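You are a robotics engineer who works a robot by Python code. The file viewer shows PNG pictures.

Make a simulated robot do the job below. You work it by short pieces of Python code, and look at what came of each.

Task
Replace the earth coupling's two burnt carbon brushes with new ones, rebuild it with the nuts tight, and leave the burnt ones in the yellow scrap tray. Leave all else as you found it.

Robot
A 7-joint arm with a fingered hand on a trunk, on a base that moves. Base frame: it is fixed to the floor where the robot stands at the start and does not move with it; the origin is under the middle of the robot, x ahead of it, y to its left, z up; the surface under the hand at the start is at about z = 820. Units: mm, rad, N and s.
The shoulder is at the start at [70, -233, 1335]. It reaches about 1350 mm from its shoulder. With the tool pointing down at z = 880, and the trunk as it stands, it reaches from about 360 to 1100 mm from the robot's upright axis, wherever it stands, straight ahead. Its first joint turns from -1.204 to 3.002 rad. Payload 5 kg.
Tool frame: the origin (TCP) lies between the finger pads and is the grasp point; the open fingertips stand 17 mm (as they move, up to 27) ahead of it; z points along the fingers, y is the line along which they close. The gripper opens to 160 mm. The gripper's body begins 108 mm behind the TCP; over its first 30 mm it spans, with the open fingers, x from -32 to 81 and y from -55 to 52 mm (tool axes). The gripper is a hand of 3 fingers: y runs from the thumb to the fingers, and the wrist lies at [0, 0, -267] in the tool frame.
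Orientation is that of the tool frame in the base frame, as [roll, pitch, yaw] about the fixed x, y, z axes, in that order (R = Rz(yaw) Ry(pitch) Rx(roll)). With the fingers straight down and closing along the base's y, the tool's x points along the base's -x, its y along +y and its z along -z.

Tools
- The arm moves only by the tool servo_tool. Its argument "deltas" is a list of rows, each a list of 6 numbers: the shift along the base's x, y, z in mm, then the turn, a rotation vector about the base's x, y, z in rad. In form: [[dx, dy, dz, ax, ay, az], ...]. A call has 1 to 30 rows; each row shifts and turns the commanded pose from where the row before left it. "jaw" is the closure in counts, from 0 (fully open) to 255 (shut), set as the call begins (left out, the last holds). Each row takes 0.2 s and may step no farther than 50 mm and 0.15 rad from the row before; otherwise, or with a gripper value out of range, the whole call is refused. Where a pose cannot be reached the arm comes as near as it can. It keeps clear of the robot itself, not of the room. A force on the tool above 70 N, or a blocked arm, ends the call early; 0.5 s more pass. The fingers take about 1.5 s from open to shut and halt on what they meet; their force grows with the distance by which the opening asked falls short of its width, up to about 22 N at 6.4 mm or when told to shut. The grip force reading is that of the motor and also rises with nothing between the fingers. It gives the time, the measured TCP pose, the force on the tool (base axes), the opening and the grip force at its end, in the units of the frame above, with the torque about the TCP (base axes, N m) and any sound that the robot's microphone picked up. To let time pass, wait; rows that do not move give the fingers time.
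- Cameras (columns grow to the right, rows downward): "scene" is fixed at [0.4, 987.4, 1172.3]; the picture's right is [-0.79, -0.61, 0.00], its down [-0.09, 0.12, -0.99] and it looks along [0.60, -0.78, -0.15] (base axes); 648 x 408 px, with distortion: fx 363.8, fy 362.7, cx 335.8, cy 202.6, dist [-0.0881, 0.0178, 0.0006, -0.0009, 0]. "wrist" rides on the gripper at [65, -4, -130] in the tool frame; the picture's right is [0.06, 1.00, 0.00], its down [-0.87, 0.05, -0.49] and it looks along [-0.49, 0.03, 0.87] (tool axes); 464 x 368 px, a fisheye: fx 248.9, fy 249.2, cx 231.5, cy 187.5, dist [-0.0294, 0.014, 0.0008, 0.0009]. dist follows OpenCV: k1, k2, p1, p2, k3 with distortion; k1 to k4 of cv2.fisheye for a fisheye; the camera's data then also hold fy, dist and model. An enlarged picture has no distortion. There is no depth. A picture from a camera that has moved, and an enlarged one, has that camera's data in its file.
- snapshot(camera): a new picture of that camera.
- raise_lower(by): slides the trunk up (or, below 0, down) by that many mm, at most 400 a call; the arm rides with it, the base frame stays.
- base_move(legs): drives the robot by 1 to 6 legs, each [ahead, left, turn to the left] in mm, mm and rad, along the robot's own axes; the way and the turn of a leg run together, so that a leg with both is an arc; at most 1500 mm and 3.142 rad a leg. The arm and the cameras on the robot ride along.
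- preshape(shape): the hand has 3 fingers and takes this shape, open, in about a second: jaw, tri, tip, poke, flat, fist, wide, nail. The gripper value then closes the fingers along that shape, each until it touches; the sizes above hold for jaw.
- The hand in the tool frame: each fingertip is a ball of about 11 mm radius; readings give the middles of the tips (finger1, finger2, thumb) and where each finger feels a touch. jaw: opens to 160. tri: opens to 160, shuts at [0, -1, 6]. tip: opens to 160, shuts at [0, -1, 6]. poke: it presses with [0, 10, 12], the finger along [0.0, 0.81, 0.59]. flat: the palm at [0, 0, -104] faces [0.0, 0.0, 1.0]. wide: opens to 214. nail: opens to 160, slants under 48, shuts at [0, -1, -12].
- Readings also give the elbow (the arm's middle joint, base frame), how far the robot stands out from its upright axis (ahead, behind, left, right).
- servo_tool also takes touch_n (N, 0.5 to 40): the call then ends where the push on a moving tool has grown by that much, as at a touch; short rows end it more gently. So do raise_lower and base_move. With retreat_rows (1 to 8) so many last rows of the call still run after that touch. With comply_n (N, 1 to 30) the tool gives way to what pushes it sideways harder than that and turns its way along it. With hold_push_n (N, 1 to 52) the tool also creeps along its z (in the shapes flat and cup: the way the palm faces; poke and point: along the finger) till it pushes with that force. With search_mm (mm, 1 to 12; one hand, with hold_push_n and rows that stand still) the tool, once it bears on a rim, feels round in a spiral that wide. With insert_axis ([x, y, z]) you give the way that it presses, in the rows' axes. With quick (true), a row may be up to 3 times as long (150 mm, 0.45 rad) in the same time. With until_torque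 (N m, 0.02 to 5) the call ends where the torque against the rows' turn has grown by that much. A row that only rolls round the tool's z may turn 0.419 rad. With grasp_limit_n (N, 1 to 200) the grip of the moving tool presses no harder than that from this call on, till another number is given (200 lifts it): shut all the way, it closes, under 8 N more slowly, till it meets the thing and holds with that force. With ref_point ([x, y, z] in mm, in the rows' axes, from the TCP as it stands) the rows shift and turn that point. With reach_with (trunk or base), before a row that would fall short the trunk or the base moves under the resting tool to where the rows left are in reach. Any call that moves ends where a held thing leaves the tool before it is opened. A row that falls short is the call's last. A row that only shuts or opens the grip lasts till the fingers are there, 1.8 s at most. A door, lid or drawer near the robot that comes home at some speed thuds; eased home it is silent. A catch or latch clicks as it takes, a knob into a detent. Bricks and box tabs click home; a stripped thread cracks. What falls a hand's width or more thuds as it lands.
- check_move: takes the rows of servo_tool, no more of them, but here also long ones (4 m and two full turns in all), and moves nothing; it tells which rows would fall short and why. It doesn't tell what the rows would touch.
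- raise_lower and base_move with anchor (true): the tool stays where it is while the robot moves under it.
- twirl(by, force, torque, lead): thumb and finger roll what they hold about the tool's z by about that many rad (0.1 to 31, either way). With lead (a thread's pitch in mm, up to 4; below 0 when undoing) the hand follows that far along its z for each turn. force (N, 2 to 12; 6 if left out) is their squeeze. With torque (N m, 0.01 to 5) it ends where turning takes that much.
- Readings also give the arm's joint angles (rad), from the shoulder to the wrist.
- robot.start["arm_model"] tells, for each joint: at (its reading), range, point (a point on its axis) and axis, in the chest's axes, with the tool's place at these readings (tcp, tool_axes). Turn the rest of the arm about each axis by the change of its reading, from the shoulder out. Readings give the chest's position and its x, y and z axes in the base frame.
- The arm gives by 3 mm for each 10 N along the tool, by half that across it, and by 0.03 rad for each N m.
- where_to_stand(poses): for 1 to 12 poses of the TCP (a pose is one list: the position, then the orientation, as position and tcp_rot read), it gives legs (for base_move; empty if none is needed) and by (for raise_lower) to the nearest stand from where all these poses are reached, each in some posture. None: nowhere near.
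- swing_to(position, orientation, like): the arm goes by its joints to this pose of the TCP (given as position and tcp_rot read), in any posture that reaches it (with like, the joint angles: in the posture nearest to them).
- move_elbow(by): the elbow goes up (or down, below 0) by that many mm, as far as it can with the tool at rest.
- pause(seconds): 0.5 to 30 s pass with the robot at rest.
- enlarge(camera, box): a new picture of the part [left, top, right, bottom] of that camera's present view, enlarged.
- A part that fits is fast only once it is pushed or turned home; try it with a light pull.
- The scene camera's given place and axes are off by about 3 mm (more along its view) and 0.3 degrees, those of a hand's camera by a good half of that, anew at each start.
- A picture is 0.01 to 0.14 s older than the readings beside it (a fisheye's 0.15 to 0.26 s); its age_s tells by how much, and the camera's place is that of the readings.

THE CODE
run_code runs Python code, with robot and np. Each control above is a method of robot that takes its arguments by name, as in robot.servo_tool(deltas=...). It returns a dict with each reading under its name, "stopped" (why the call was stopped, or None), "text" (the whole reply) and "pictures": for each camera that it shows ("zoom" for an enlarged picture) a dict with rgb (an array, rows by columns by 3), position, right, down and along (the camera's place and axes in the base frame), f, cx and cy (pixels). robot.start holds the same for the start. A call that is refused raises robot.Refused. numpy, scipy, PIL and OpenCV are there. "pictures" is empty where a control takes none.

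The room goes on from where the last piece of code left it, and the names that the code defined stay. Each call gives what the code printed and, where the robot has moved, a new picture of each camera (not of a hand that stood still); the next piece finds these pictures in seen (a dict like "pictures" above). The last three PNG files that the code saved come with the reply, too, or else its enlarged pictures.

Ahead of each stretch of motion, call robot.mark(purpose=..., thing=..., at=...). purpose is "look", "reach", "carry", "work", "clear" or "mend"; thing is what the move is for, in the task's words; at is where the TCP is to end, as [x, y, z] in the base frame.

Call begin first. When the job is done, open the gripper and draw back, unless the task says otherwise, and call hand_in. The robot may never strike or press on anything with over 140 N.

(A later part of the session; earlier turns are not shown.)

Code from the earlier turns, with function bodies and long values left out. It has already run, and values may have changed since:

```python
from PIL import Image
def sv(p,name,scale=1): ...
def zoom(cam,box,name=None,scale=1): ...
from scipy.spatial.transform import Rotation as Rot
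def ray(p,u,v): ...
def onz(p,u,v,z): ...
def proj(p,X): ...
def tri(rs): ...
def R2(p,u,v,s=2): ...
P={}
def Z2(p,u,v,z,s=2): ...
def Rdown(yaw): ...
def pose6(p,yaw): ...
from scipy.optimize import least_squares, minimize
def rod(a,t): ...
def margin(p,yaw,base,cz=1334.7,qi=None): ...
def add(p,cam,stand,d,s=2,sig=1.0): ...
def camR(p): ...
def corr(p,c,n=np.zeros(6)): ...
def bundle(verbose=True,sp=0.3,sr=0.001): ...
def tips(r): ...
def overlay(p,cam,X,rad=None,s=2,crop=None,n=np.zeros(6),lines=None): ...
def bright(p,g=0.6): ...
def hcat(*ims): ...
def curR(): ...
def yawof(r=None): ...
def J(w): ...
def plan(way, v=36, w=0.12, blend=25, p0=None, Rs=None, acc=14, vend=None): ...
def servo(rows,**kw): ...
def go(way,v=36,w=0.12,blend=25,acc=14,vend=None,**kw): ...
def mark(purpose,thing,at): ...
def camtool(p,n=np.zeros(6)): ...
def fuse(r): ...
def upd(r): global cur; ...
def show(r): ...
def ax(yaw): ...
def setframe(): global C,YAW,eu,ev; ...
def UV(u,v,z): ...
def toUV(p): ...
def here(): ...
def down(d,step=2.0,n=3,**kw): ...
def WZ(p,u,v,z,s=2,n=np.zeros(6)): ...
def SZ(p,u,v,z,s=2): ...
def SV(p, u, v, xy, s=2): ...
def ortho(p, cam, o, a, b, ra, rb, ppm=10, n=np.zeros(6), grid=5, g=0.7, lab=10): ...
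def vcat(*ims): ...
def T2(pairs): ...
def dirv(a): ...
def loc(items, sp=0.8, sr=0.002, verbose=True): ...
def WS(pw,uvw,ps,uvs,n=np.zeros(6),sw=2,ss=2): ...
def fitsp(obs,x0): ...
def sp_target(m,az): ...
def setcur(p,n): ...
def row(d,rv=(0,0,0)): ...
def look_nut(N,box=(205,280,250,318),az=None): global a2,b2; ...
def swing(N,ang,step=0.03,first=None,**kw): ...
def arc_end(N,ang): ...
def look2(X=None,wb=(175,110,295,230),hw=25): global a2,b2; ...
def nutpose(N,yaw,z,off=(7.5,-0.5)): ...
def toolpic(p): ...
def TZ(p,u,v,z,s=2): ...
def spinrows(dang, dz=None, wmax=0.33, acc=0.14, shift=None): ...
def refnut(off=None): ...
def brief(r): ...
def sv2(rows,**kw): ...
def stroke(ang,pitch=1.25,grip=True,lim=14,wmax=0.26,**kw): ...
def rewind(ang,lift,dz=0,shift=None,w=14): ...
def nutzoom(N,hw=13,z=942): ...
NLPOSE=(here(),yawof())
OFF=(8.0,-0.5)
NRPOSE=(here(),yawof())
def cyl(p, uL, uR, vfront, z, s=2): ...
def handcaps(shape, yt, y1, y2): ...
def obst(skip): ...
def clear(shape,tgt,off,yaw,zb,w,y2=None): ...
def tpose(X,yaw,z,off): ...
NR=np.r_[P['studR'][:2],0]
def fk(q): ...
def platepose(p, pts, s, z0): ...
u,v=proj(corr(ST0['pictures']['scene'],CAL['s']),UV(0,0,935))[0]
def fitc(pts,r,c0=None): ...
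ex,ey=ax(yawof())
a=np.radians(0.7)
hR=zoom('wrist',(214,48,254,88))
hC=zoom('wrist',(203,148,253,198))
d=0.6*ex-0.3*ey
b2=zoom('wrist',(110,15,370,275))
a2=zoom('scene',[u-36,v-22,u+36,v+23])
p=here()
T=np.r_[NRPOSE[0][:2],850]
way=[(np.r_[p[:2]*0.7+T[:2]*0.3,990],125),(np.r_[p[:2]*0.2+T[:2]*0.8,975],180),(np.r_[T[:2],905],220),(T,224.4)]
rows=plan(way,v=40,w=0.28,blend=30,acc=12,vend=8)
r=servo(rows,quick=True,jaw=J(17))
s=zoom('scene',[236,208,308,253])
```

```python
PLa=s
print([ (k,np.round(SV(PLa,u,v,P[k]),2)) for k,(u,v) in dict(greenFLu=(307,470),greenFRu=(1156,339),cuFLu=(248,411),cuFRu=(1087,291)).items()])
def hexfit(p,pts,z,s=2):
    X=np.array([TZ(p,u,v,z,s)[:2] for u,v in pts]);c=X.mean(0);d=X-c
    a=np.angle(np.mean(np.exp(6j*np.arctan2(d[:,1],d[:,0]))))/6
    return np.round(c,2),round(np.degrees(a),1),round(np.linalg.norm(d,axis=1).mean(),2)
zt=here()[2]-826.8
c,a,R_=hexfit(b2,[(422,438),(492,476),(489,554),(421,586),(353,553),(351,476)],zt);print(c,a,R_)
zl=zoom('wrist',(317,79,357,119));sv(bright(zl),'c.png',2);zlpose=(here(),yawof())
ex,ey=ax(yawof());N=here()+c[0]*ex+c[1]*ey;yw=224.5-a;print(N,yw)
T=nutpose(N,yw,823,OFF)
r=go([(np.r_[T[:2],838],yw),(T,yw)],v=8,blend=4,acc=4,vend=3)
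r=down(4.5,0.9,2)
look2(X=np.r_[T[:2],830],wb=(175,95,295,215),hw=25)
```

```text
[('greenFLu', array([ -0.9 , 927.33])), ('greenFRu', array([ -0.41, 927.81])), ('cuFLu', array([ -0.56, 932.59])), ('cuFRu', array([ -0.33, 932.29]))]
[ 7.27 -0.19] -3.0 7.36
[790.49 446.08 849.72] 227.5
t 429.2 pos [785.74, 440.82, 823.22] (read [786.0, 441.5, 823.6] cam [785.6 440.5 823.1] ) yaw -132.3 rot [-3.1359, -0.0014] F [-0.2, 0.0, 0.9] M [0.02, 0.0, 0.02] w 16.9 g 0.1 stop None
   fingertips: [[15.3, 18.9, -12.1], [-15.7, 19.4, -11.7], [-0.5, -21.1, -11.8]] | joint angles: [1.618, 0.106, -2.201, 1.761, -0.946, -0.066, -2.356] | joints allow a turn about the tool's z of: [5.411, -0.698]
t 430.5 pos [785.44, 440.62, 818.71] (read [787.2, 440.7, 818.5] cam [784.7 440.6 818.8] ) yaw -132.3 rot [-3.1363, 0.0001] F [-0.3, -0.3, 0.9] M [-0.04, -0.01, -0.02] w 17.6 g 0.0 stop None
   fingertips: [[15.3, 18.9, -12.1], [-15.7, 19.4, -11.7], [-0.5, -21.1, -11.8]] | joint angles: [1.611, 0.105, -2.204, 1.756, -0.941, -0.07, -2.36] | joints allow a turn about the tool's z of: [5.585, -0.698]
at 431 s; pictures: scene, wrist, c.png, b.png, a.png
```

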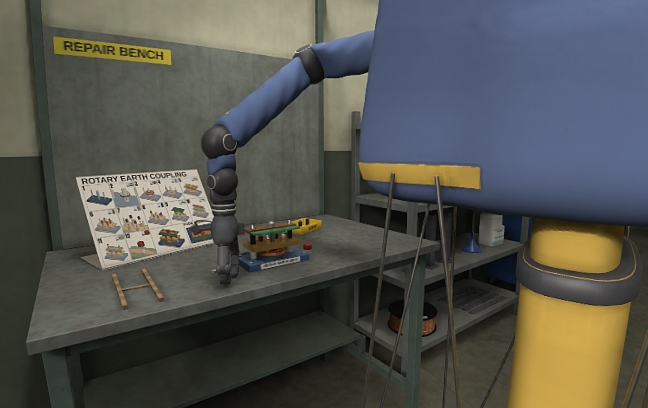

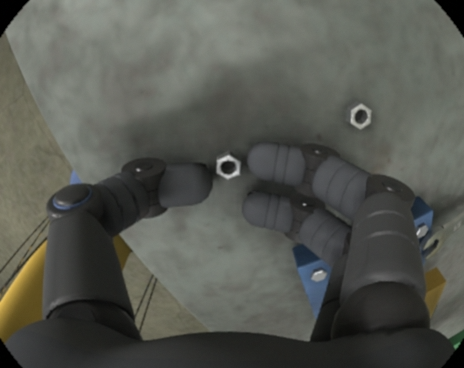

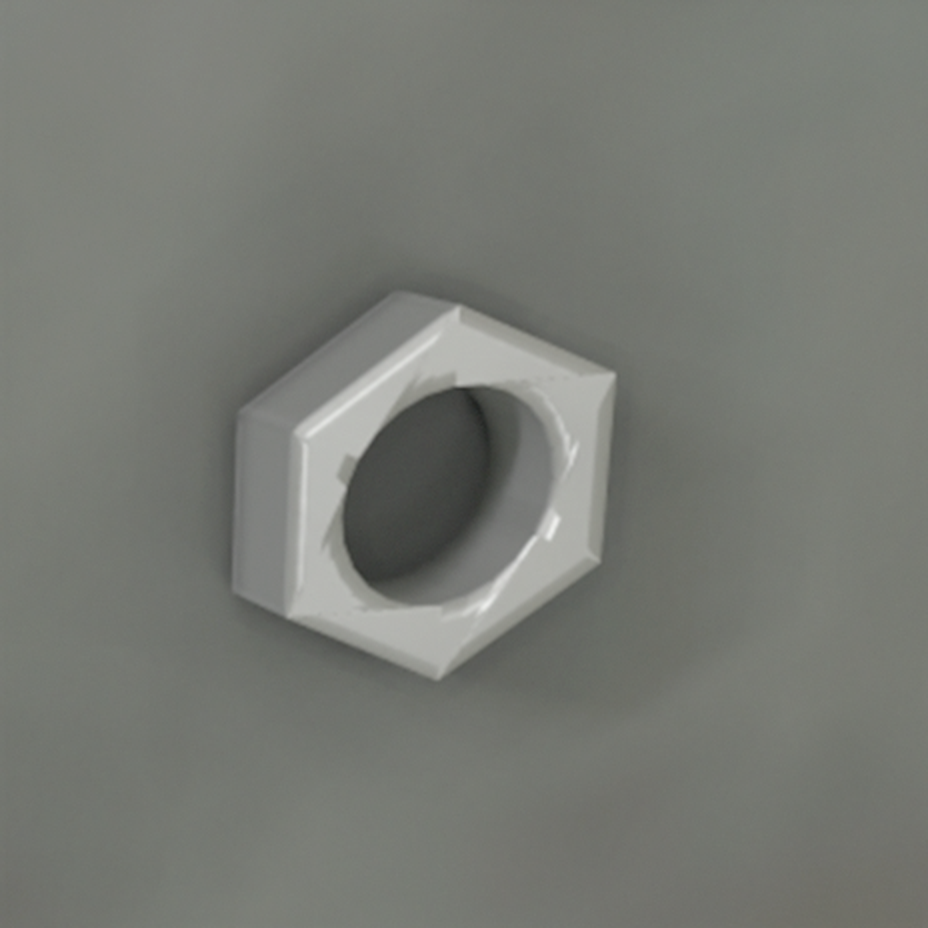

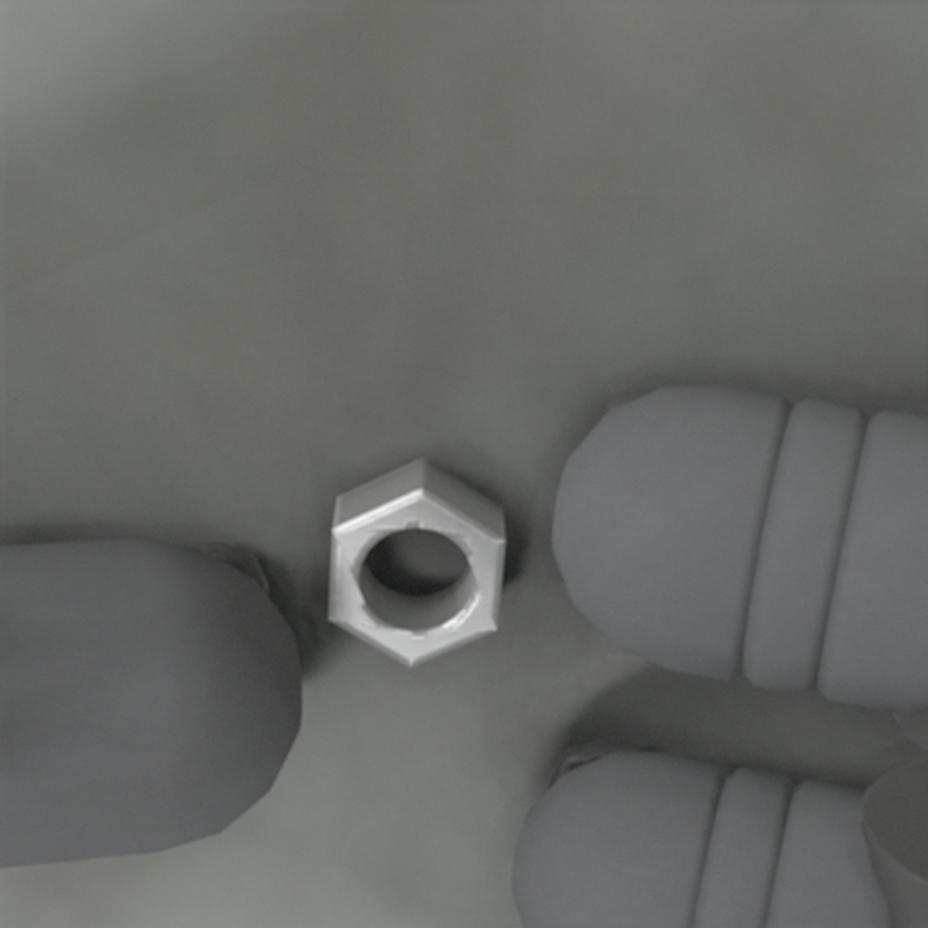

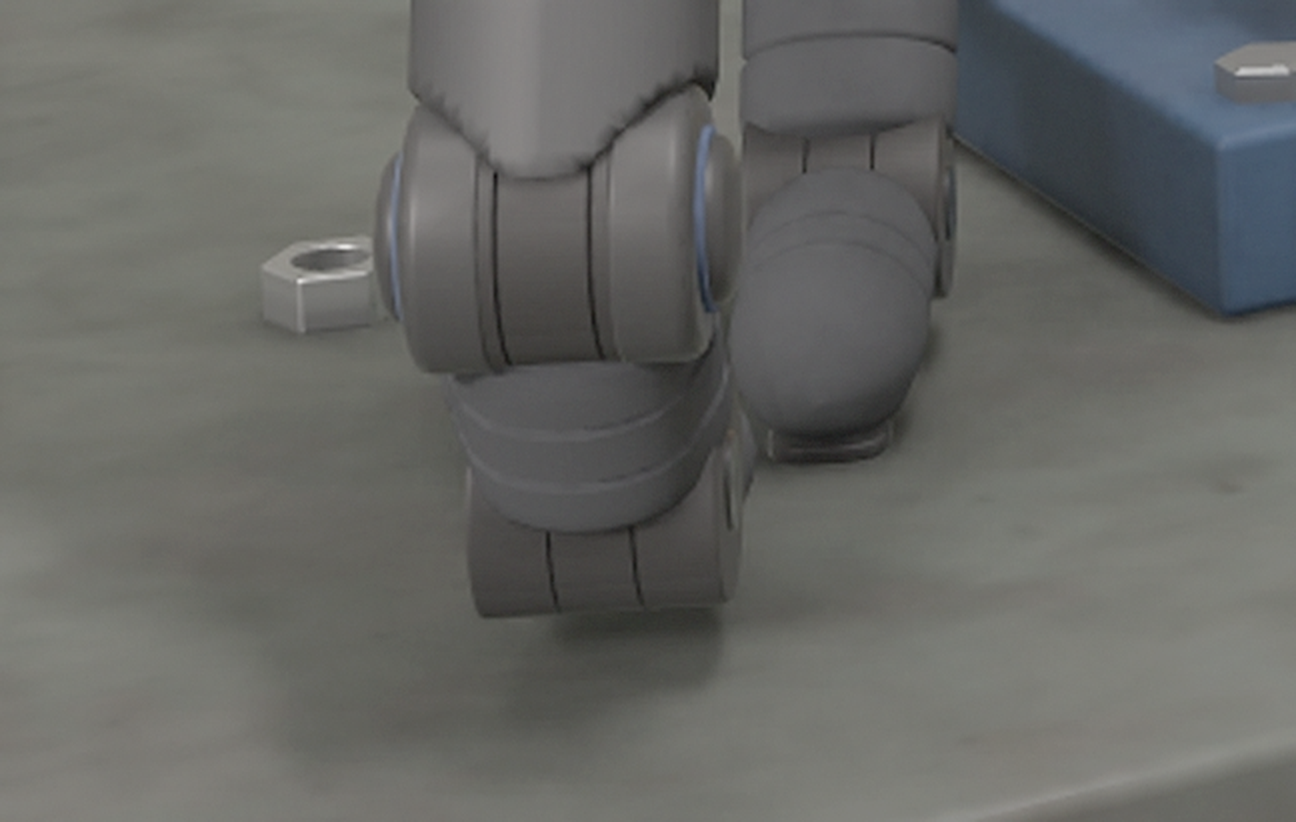

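```python
pts=[(422,489),(505,541),(496,630),(411,665),(329,620),(333,530)]
for z in (-9,-8,-7,-6,-5,-4): print(z,hexfit(b2,pts,z))
print('bottom corners',[TZ(b2,u,v,z) for z in (-1.5,0,1) for u,v in [(423,459)]])
X=np.array([WZ(zl,u,v,826.8)[:2] for u,v in [(459,305),(616,373),(601,561),(438,681),(286,617),(293,432)]]);cL=X.mean(0);d=X-cL
aL=np.degrees(np.angle(np.mean(np.exp(6j*np.arctan2(d[:,1],d[:,0]))))/6);print(cL,aL,np.linalg.norm(d,axis=1).mean())
print(SV(a2,830,462,here()+curR().apply([-15.7,19.4,0])))
```

```text
-9 (array([ 7.51, -0.43]), np.float64(0.4), np.float64(7.41))
-8 (array([ 7.04, -0.41]), np.float64(0.4), np.float64(7.47))
-7 (array([ 6.58, -0.39]), np.float64(0.4), np.float64(7.53))
-6 (array([ 6.11, -0.38]), np.float64(0.4), np.float64(7.59))
-5 (array([ 5.64, -0.36]), np.float64(0.4), np.float64(7.65))
-4 (array([ 5.17, -0.35]), np.float64(0.4), np.float64(7.71))
bottom corners [array([14.38, -0.33, -1.5 ]), array([13.8, -0.3,  0. ]), array([13.41, -0.29,  1.  ])]
[867.61 425.85] -2.049583263845447 7.499376011458455
[ -0.74 816.92]
at 431 s; pictures: none, as the robot has not moved
```

```python
r=servo([[0]*6,[0]*6],jaw=255,grasp_limit_n=9)
NG0=zoom('wrist',(175,95,295,215))
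p=here();mark('carry','right nut',nutpose(NR,224.4,937,OFF))
r=servo([row([0,0,d]) for d in (2,5,8,8)])
look2(X=np.r_[p[:2],835],wb=(175,95,295,215),hw=25)
```

```text
t 431.8 pos [785.45, 440.67, 818.88] (read [787.1, 440.8, 818.7] cam [784.7 440.6 819. ] ) yaw -132.3 rot [-3.1364, -0.0002] F [0.2, -0.7, 0.9] M [0.01, 0.02, -0.04] w 4.5 g 7.3 stop None
   mean force: [0.01, 0.03, 0.62] | fingertips: [[14.4, 13.1, -11.6], [-14.9, 9.3, -12.0], [-0.4, -15.3, -14.0]] | touch: [[9.0, 6.1, -3.6], -, [6.1, -7.2, -5.5]] | joint angles: [1.611, 0.105, -2.204, 1.758, -0.941, -0.07, -2.36] | joints allow a turn about the tool's z of: [5.585, -0.698]
t 433.0 pos [786.3, 440.52, 841.25] (read [786.3, 439.6, 841.3] cam [786.3 440.9 841.2] ) yaw -132.3 rot [-3.1364, -0.0027] F [0.8, 0.7, 0.9] M [0.01, -0.01, 0.01] w 2.6 g 8.9 stop None
   fingertips: [[14.8, 13.8, -10.8], [-15.5, 7.0, -14.4], [0.2, -14.0, -11.9]] | touch: [[10.1, 6.4, -3.3], -, [5.9, -6.2, -2.5]] | joint angles: [1.641, 0.113, -2.187, 1.782, -0.958, -0.054, -2.346] | joints allow a turn about the tool's z of: [5.411, -0.698]
at 433 s; pictures: scene, wrist, b.png, a.png
```

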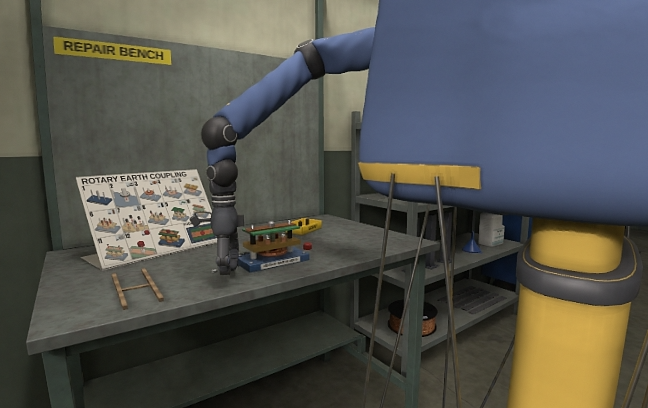

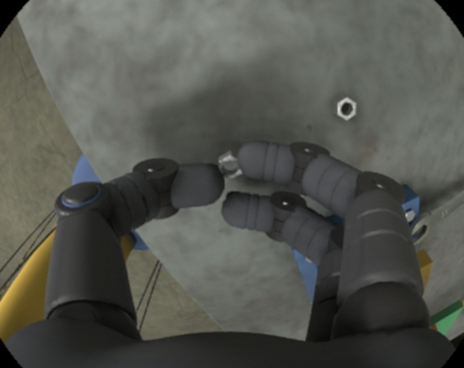

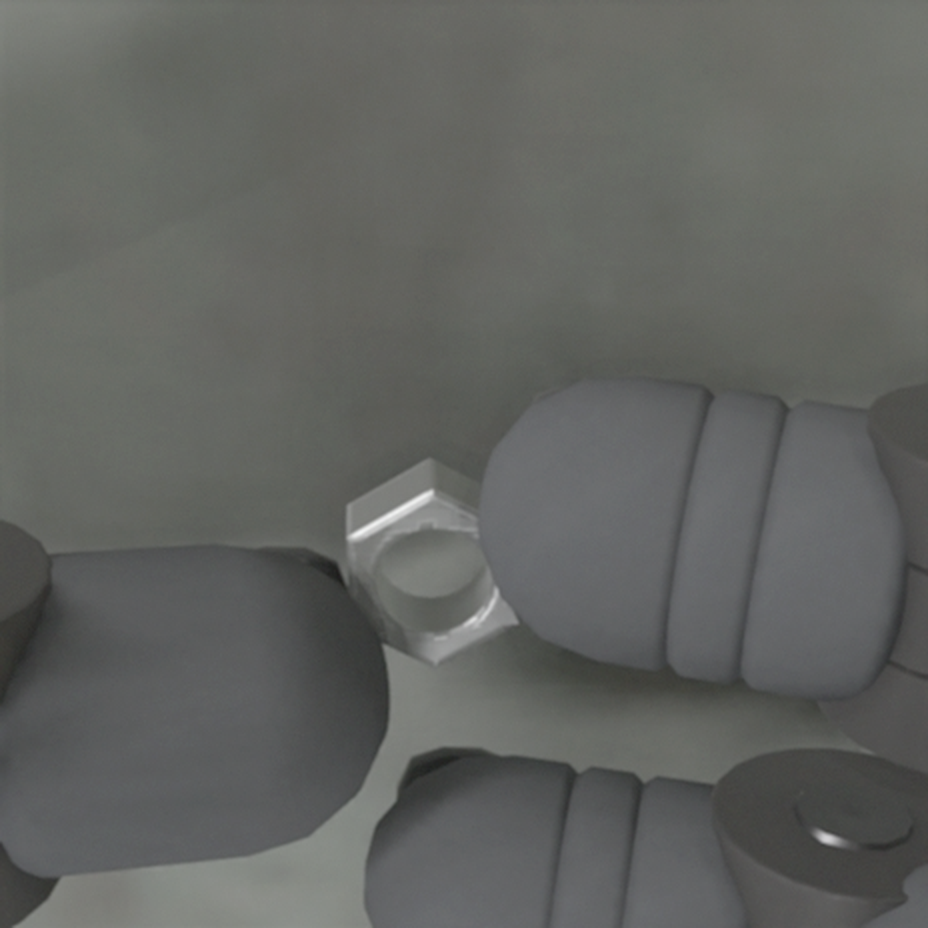

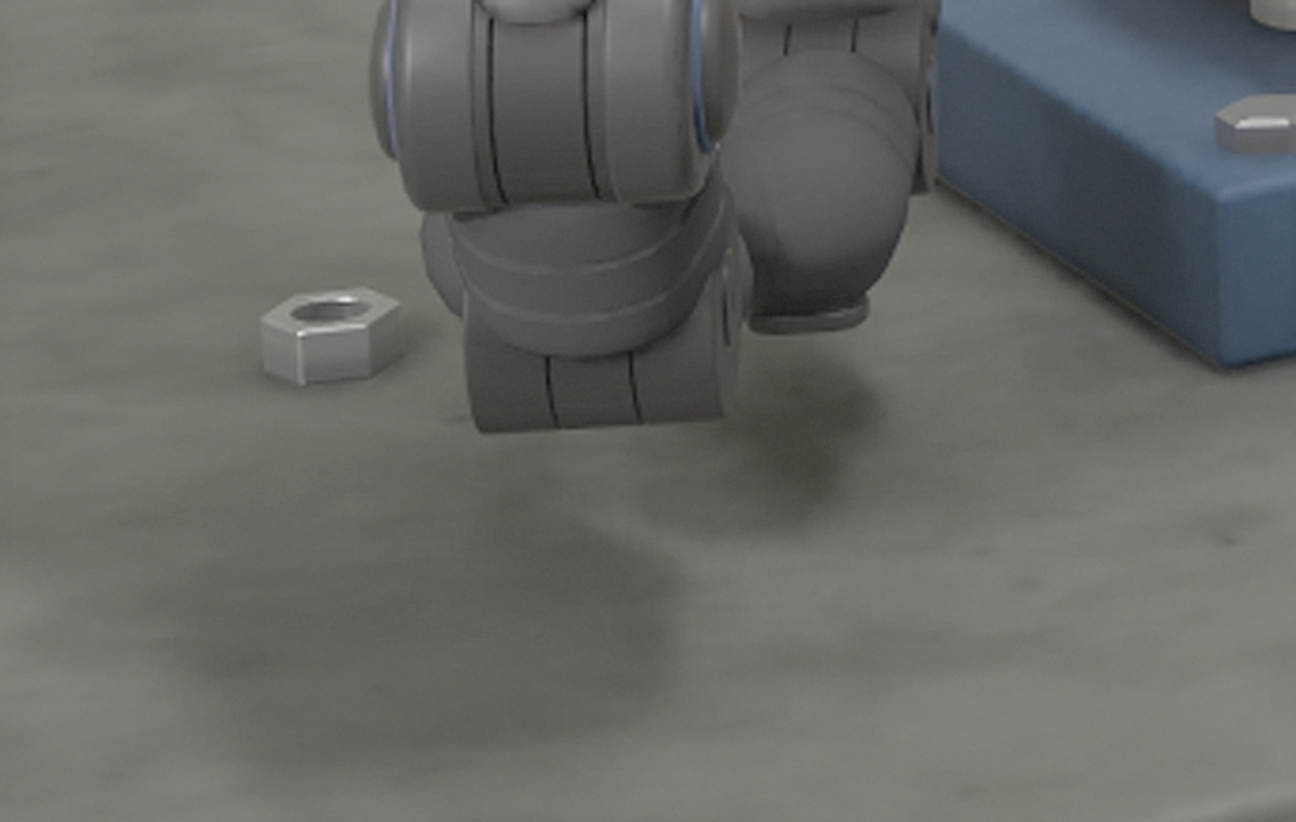

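```python
def nutfit(p,top,bot,s=2,x0=(7,0,-7.5),w=8):
    # top/bot: {k:(u,v)}, corner k at angle 60k from +x toward +y (tool)
    q=toolpic(p)
    def res(x):
        Rr=Rot.from_rotvec(x[3:]);o=[]
        for dct,z in ((top,0.15),(bot,6.35)):
            for k,uv in dct.items():
                a=np.pi/3*k;X=Rr.apply([7.5*np.cos(a),7.5*np.sin(a),z])+x[:3]
                o+=list(proj(q,X)[0]-((np.array(uv)+.5)/s-.5))
        return np.r_[o,(x[2]-x0[2])*0.7,x[3]*w,x[4]*w]
    o=least_squares(res,[*x0,0,0,0]);return np.round(o.x*[1,1,1,57.3,57.3,57.3],2),np.round(o.fun,1)
nf=nutfit(b2,{0:(433,492),5:(349,541),3:(436,666),2:(518,623)},{0:(431,458),5:(346,507)});print(nf);NG1=b2
offn=(nf[0][0],nf[0][1])
p=here();T=nutpose(NR,224.4,951,offn)
way=[(np.r_[p[:2],985],226),(np.r_[T[:2],985],224.4),(T,224.4)]
rows=plan(way,v=32,blend=28,acc=8,vend=5);print(len(rows),robot.check_move(deltas=rows)['text'])
r=servo(rows)
look2(X=np.r_[NR[:2],945],wb=(195,125,265,195),hw=18)
```

```text
(array([ 6.76,  1.05, -7.67,  3.04,  2.02, -4.08]), array([ 0.3,  0.1, -0.4, -0.2, -0.1,  0.4,  0.2, -0.4, -0.7,  0.5,  0.7,
       -0.5, -0.1,  0.4,  0.3]))
17 every row is in reach
fingertips at the last pose, as now bent (base frame): [[808.0, 192.0, 962.0], [781.0, 176.0, 965.0], [777.0, 202.0, 964.0]]
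t 436.8 pos [786.64, 191.39, 951.81] (read [787.0, 190.9, 952.8] cam [786.5 191.6 951.4] ) yaw -135.5 rot [3.1391, 0.0004] F [0.3, -0.1, -0.2] M [0.01, -0.02, -0.01] w 1.7 g 8.6 stop None
   fingertips: [[14.8, 13.8, -10.8], [-15.6, 5.5, -14.7], [0.2, -14.0, -11.9]] | touch: [[8.9, 6.5, -3.1], -, [5.6, -6.1, -3.5]] | joint angles: [1.826, 0.593, -2.187, 2.073, -1.065, -0.037, -2.512] | joints allow a turn about the tool's z of: [5.585, -0.524]
at 437 s; pictures: scene, wrist, b.png, a.png
```

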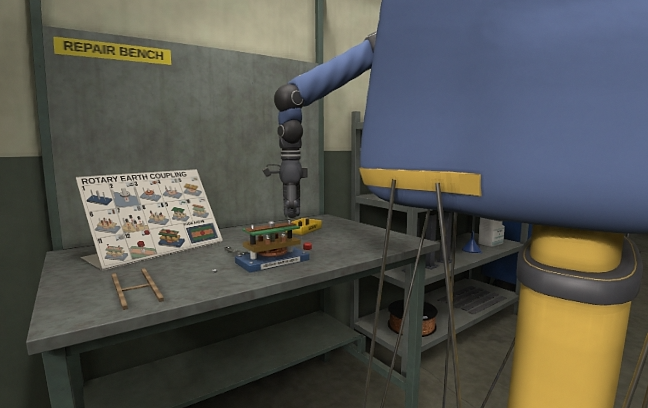

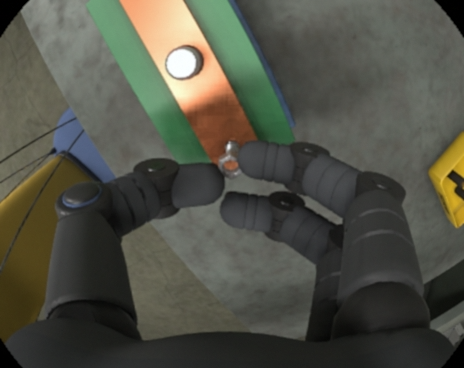

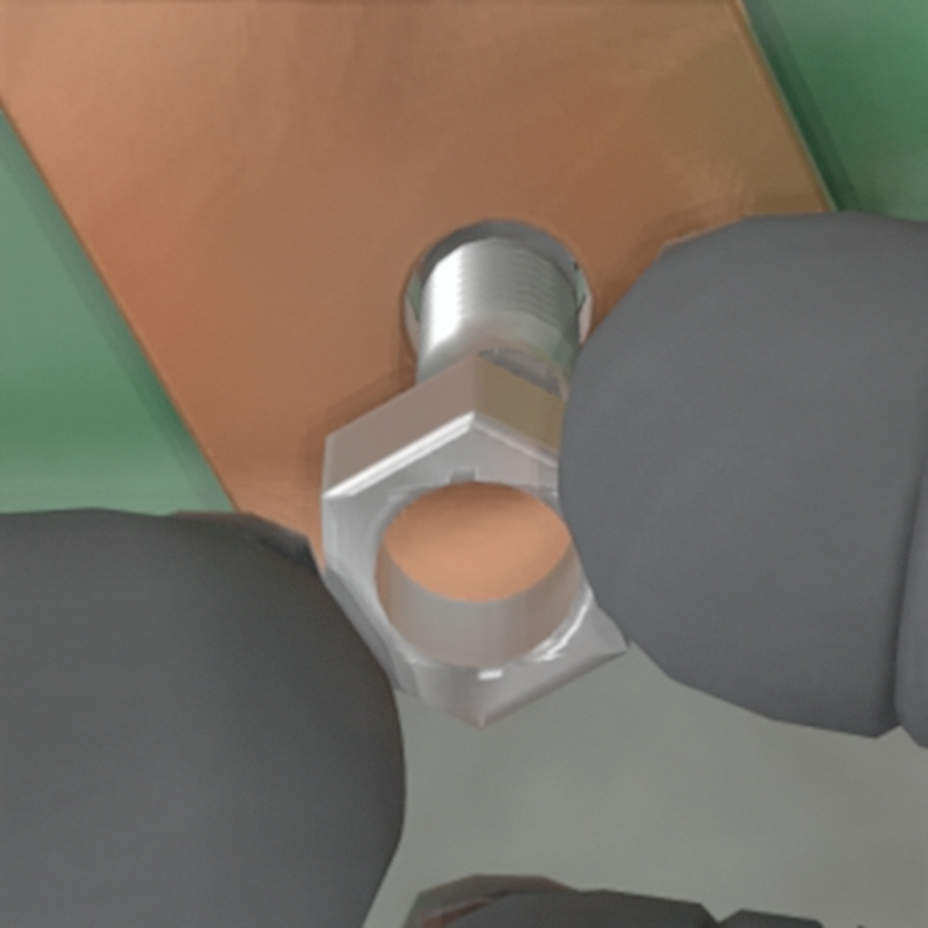

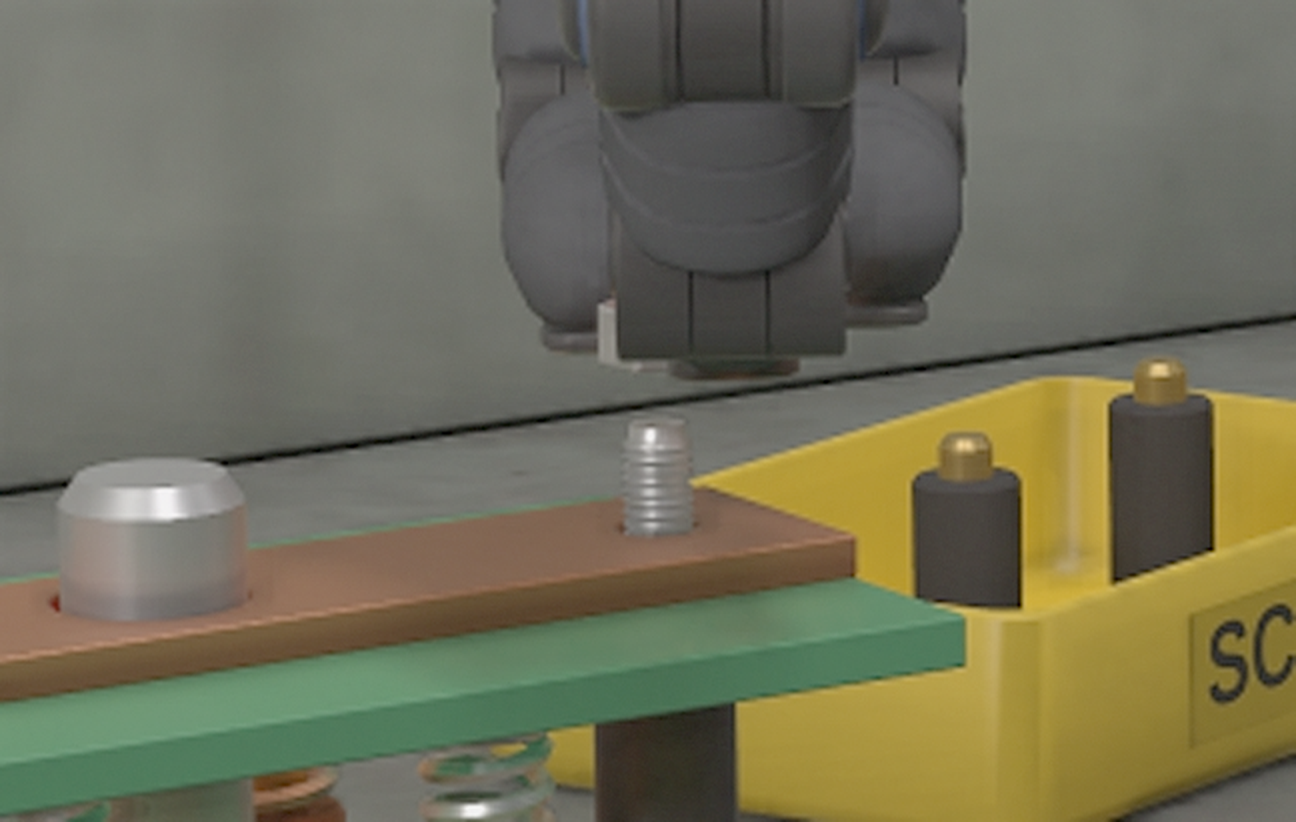

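```python
nf=nutfit(b2,{0:(473,412),5:(324,498),3:(482,725),2:(628,647)},{0:(472,353),5:(326,437)});print(nf)
nb=nf[0][:3]+Rot.from_rotvec(np.radians(nf[0][3:])).apply([0,0,6.5]);print('nut bottom centre',nb)
print('nut corner',SV(a2,599,335,NR),'bottom',SV(a2,599,363,NR),'stud',SV(a2,657,419,NR),SV(a2,658.5,525,NR))
z0=950.6
print('hole',fitc([TZ(b2,u,v,z0-932.4) for u,v in [(404,305),(416,258),(452,228),(497,218),(545,229),(580,260),(593,303)]],5.15,[8,2]))
print('stud L/R',TZ(b2,420,320,z0-934),TZ(b2,578,320,z0-934))
print('stud tip',TZ(b2,497,398,z0-944.1))
```

```text
(array([ 6.84,  0.86, -7.03,  0.94,  1.83, -4.65]), array([ 0.4,  0.1, -0.8, -0.1, -0.2,  0.1,  0.4, -0.4, -0. ,  0.4,  0.1,
       -0.1,  0.3,  0.1,  0.3]))
nut bottom centre [ 7.04  0.75 -0.53]
nut corner [ -6.28 954.34] bottom [ -6.34 951.18] stud [ -0.07 944.67] [ -0.12 932.64]
hole (array([8.98, 1.69]), array([-0.45, -0.01,  0.08,  0.08,  0.05, -0.08, -0.38]))
stud L/R [ 9.35 -2.16 16.6 ] [ 9.81  5.55 16.6 ]
stud tip [9.55 1.56 6.5 ]
at 437 s; pictures: none, as the robot has not moved
```

```python
ex,ey=ax(yawof());d=1.4*ex+0.9*ey
r=servo([row(d*0.7+[0,0,-1.5]),row(d*0.3+[0,0,-2]),row([0,0,-1.6])]+[row([0,0,-1.2])]*10,touch_n=2.0)
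look2(X=np.r_[NR[:2],945],wb=(195,125,265,195),hw=18)
```

```text
t 439.3 pos [787.85, 192.1, 940.04] (read [788.6, 191.4, 940.1] cam [787.5 192.4 940. ] ) yaw -135.6 rot [3.1391, 0.0006] F [0.1, -1.5, 0.5] M [0.03, -0.01, -0.02] w 1.3 g 8.8 stop stopped in row 10: the force on the tool changed by as much as was asked; the commanded pose now lies on the row's line, as far along as the tool got
   fingertips: [[14.8, 13.8, -10.8], [-15.6, 5.5, -14.7], [0.2, -14.0, -11.9]] | touch: [[9.6, 7.1, -3.3], -, [7.2, -6.9, -2.3]] | joint angles: [1.808, 0.588, -2.19, 2.061, -1.056, -0.049, -2.52] | joints allow a turn about the tool's z of: [5.585, -0.524] | stopped in row 10: the force on the tool changed by as much as was asked; the commanded pose now lies on the row's line, as far along as the tool got
at 439 s; pictures: scene, wrist, b.png, a.png
```

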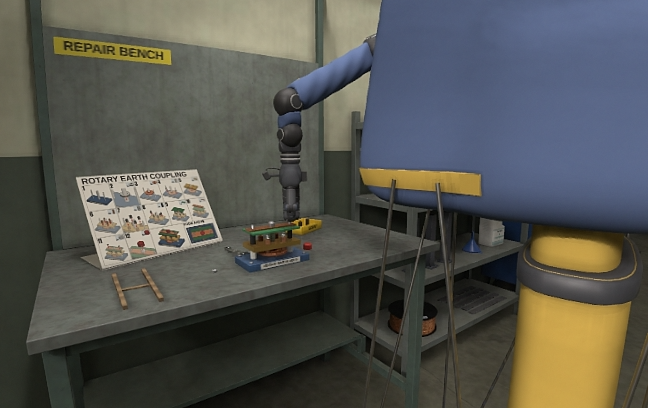

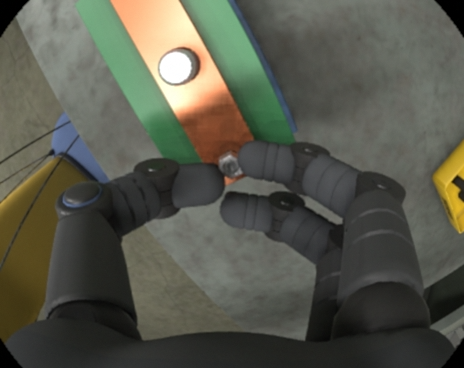

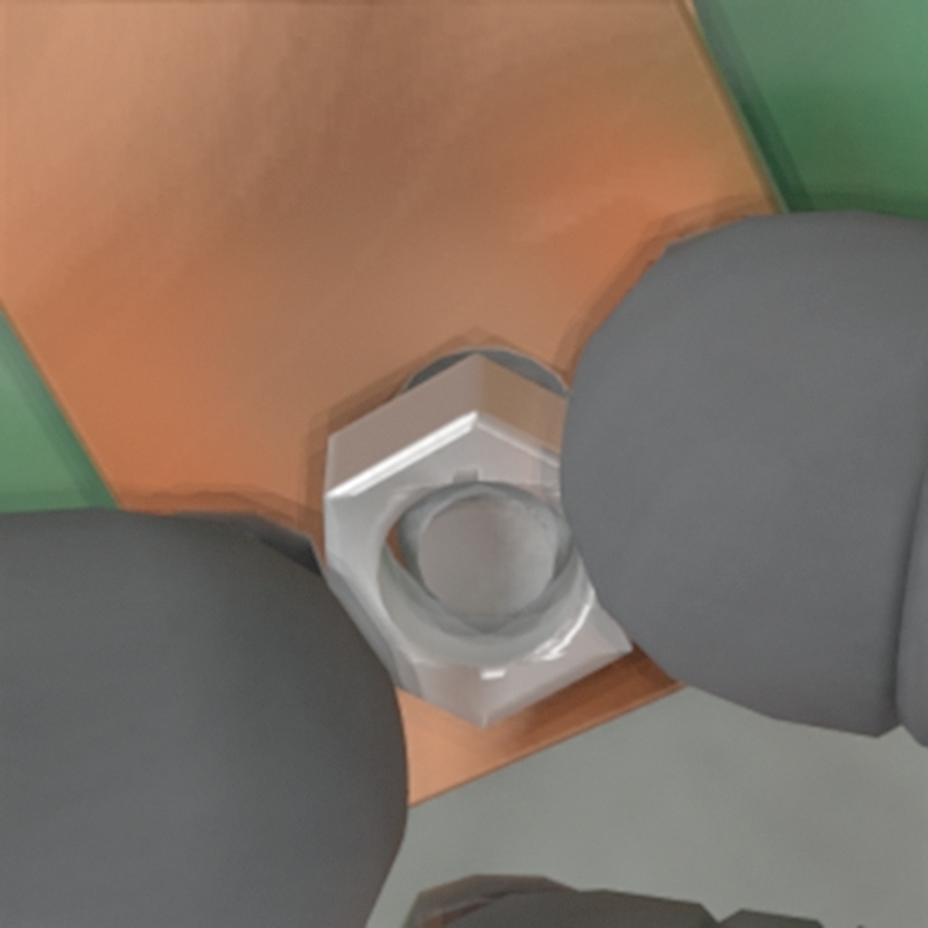

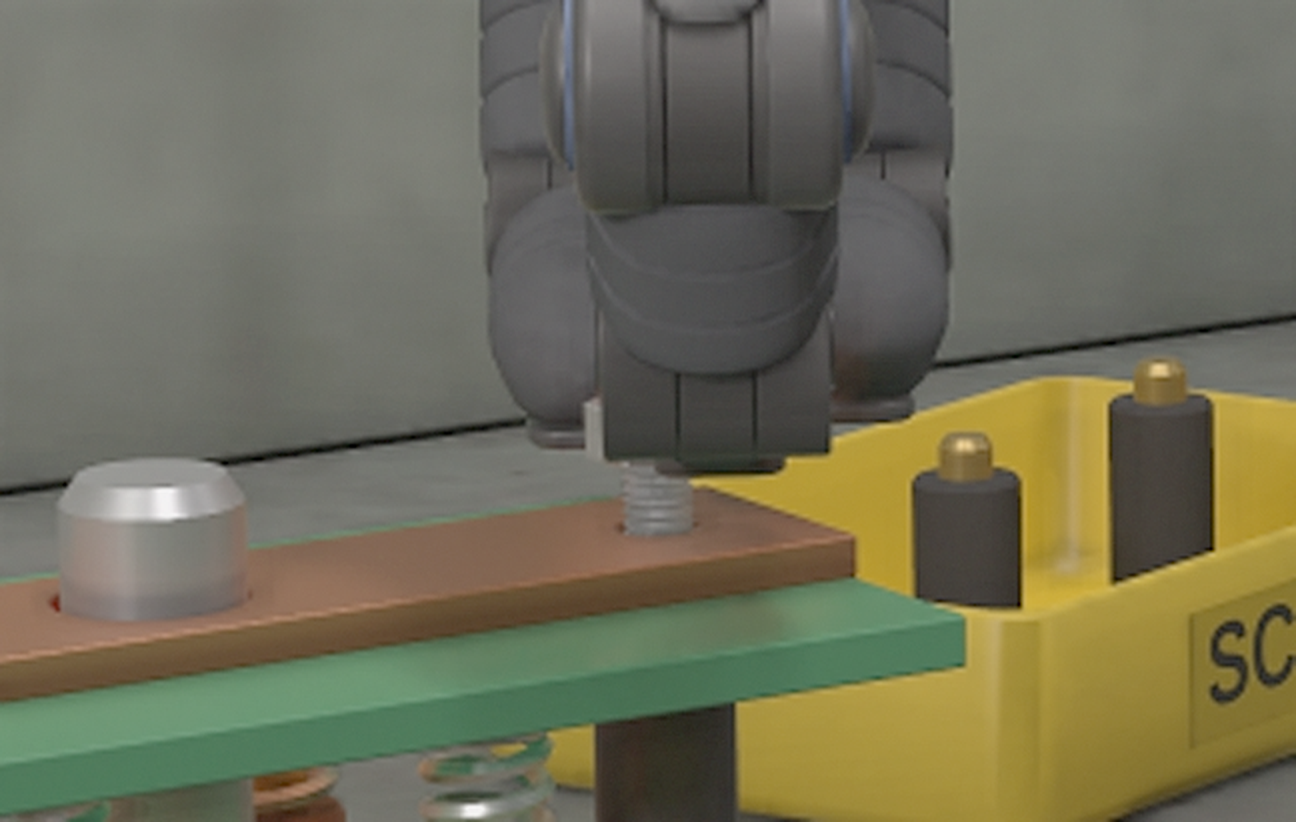

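```python
d=-0.4*ex+0.15*ey
r=servo([row(d+[0,0,-0.6])]+[row([0,0,-0.8])]*5,touch_n=3.0)
look2(X=np.r_[NR[:2],945],wb=(195,125,265,195),hw=18)
```

```text
t 440.9 pos [788.5, 193.23, 937.74] (read [789.0, 191.8, 937.2] cam [788.3 193.8 938. ] ) yaw -135.7 rot [3.1399, -0.0004] F [2.8, -1.7, 0.0] M [0.02, -0.03, -0.01] w 1.2 g 8.5 stop stopped in row 5: the force on the tool changed by as much as was asked; the commanded pose now lies on the row's line, as far along as the tool got
   fingertips: [[14.8, 13.8, -10.8], [-15.6, 5.5, -14.7], [0.1, -12.9, -13.0]] | touch: [[9.3, 6.8, -1.3], -, [7.1, -5.3, -2.4]] | joint angles: [1.803, 0.588, -2.19, 2.059, -1.054, -0.054, -2.52] | joints allow a turn about the tool's z of: [5.585, -0.524] | stopped in row 5: the force on the tool changed by as much as was asked; the commanded pose now lies on the row's line, as far along as the tool got
at 441 s; pictures: scene, wrist, b.png, a.png
```

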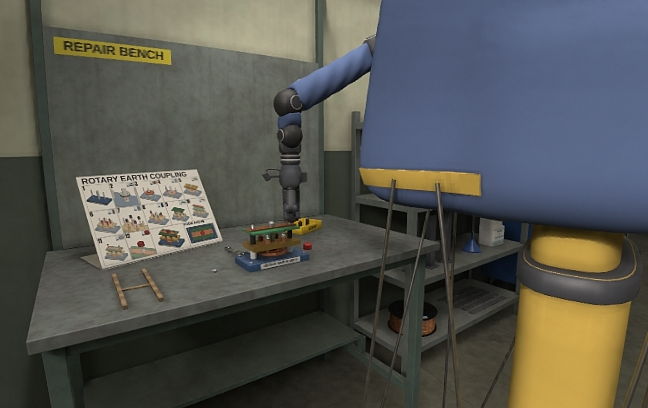

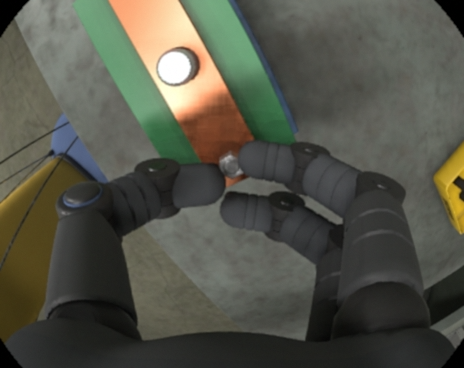

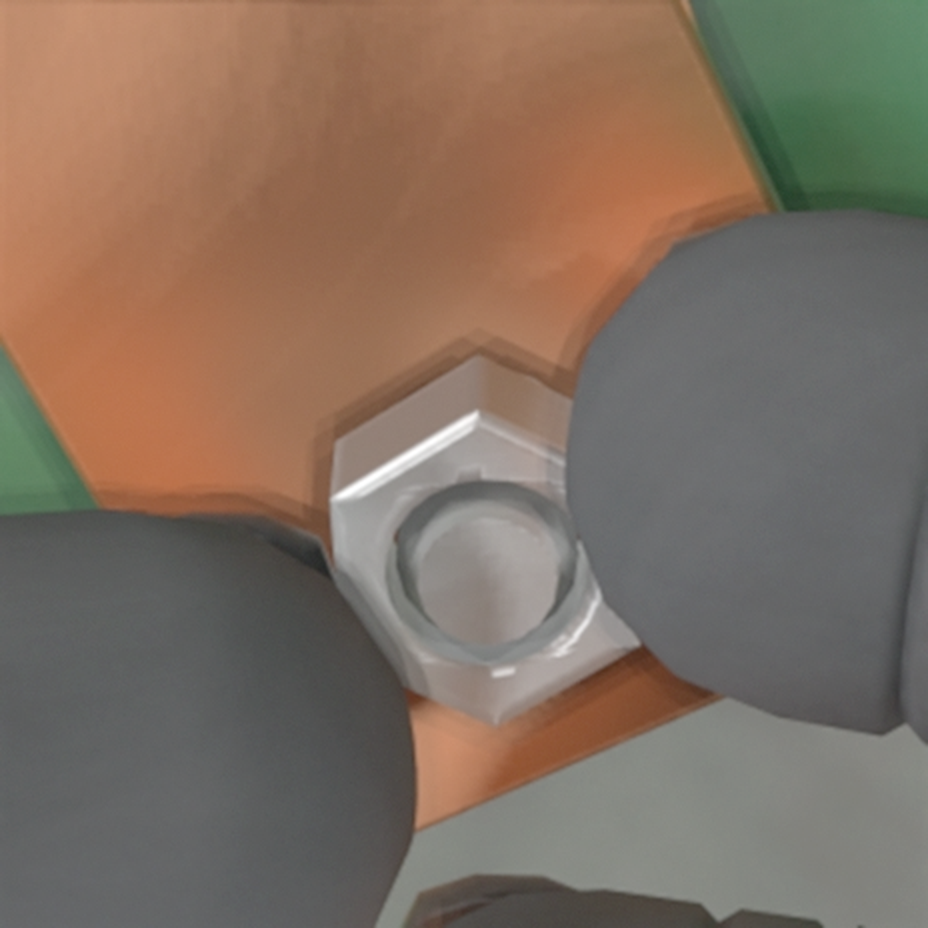

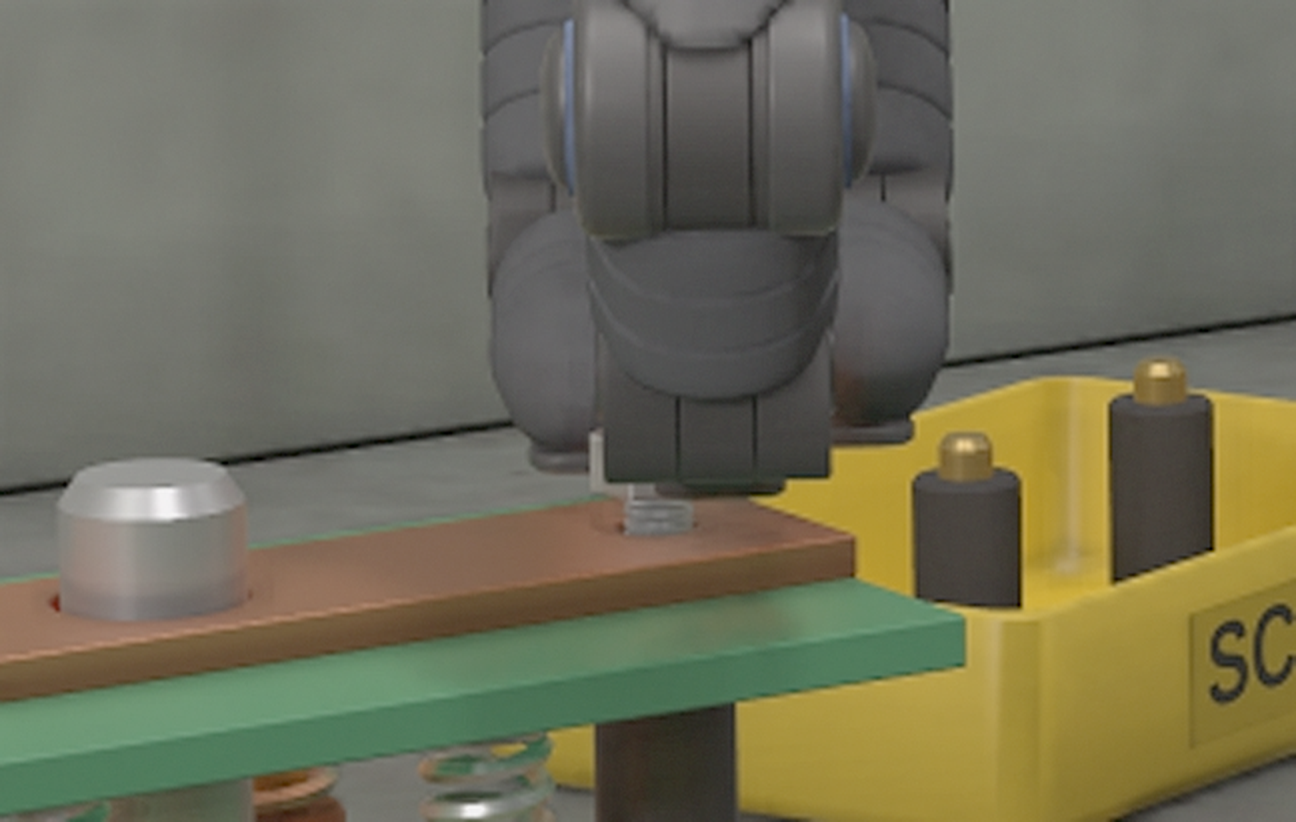

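```python
nf=nutfit(b2,{0:(477,412),5:(333,499),3:(498,724),2:(641,643)},{0:(479,355),5:(336,441)});print(nf,TZ(b2,487,573,-7))
offn=(6.9,0.8);ex,ey=ax(yawof())
mark('work','right nut',nutpose(NR,-75.6,936,offn))
rows=spinrows(np.radians(-300),lambda f:-0.2*f,wmax=0.26,acc=0.1)
rows[0][:3]=(np.array(rows[0][:3])+0.4*ey).tolist()
print(robot.check_move(deltas=rows)['text'])
r=sv2(rows,ref_point=refnut(offn),quick=True)
look2(X=np.r_[NR[:2],945],wb=(195,125,265,195),hw=18)
```

```text
(array([ 6.65,  1.31, -6.48, -0.13,  1.18, -6.56]), array([ 0.7, -0.4, -1. ,  0.7, -0.4,  0.2,  0.1, -0.4, -0. , -0.2,  0.5,
        0.1,  0.7, -0. ,  0.2])) [ 6.93  1.24 -7.  ]
every row is in reach
fingertips at the last pose, as now bent (base frame): [[799.0, 210.0, 949.0], [798.0, 179.0, 952.0], [776.0, 188.0, 951.0]]
t 445.7 [794.7 189.4 937.9] yaw -75.6 F [-1.0, 2.7, 1.4] M [0.01, -0.03, 0.0] g 9.4 stop None | fingertips: [[14.8, 13.8, -10.8], [-15.0, 5.0, -13.5], [0.2, -13.5, -12.5]] | touch: [[9.5, 6.5, -1.5], -, [7.4, -6.6, -0.8]]
at 446 s; pictures: scene, wrist, b.png, a.png
```

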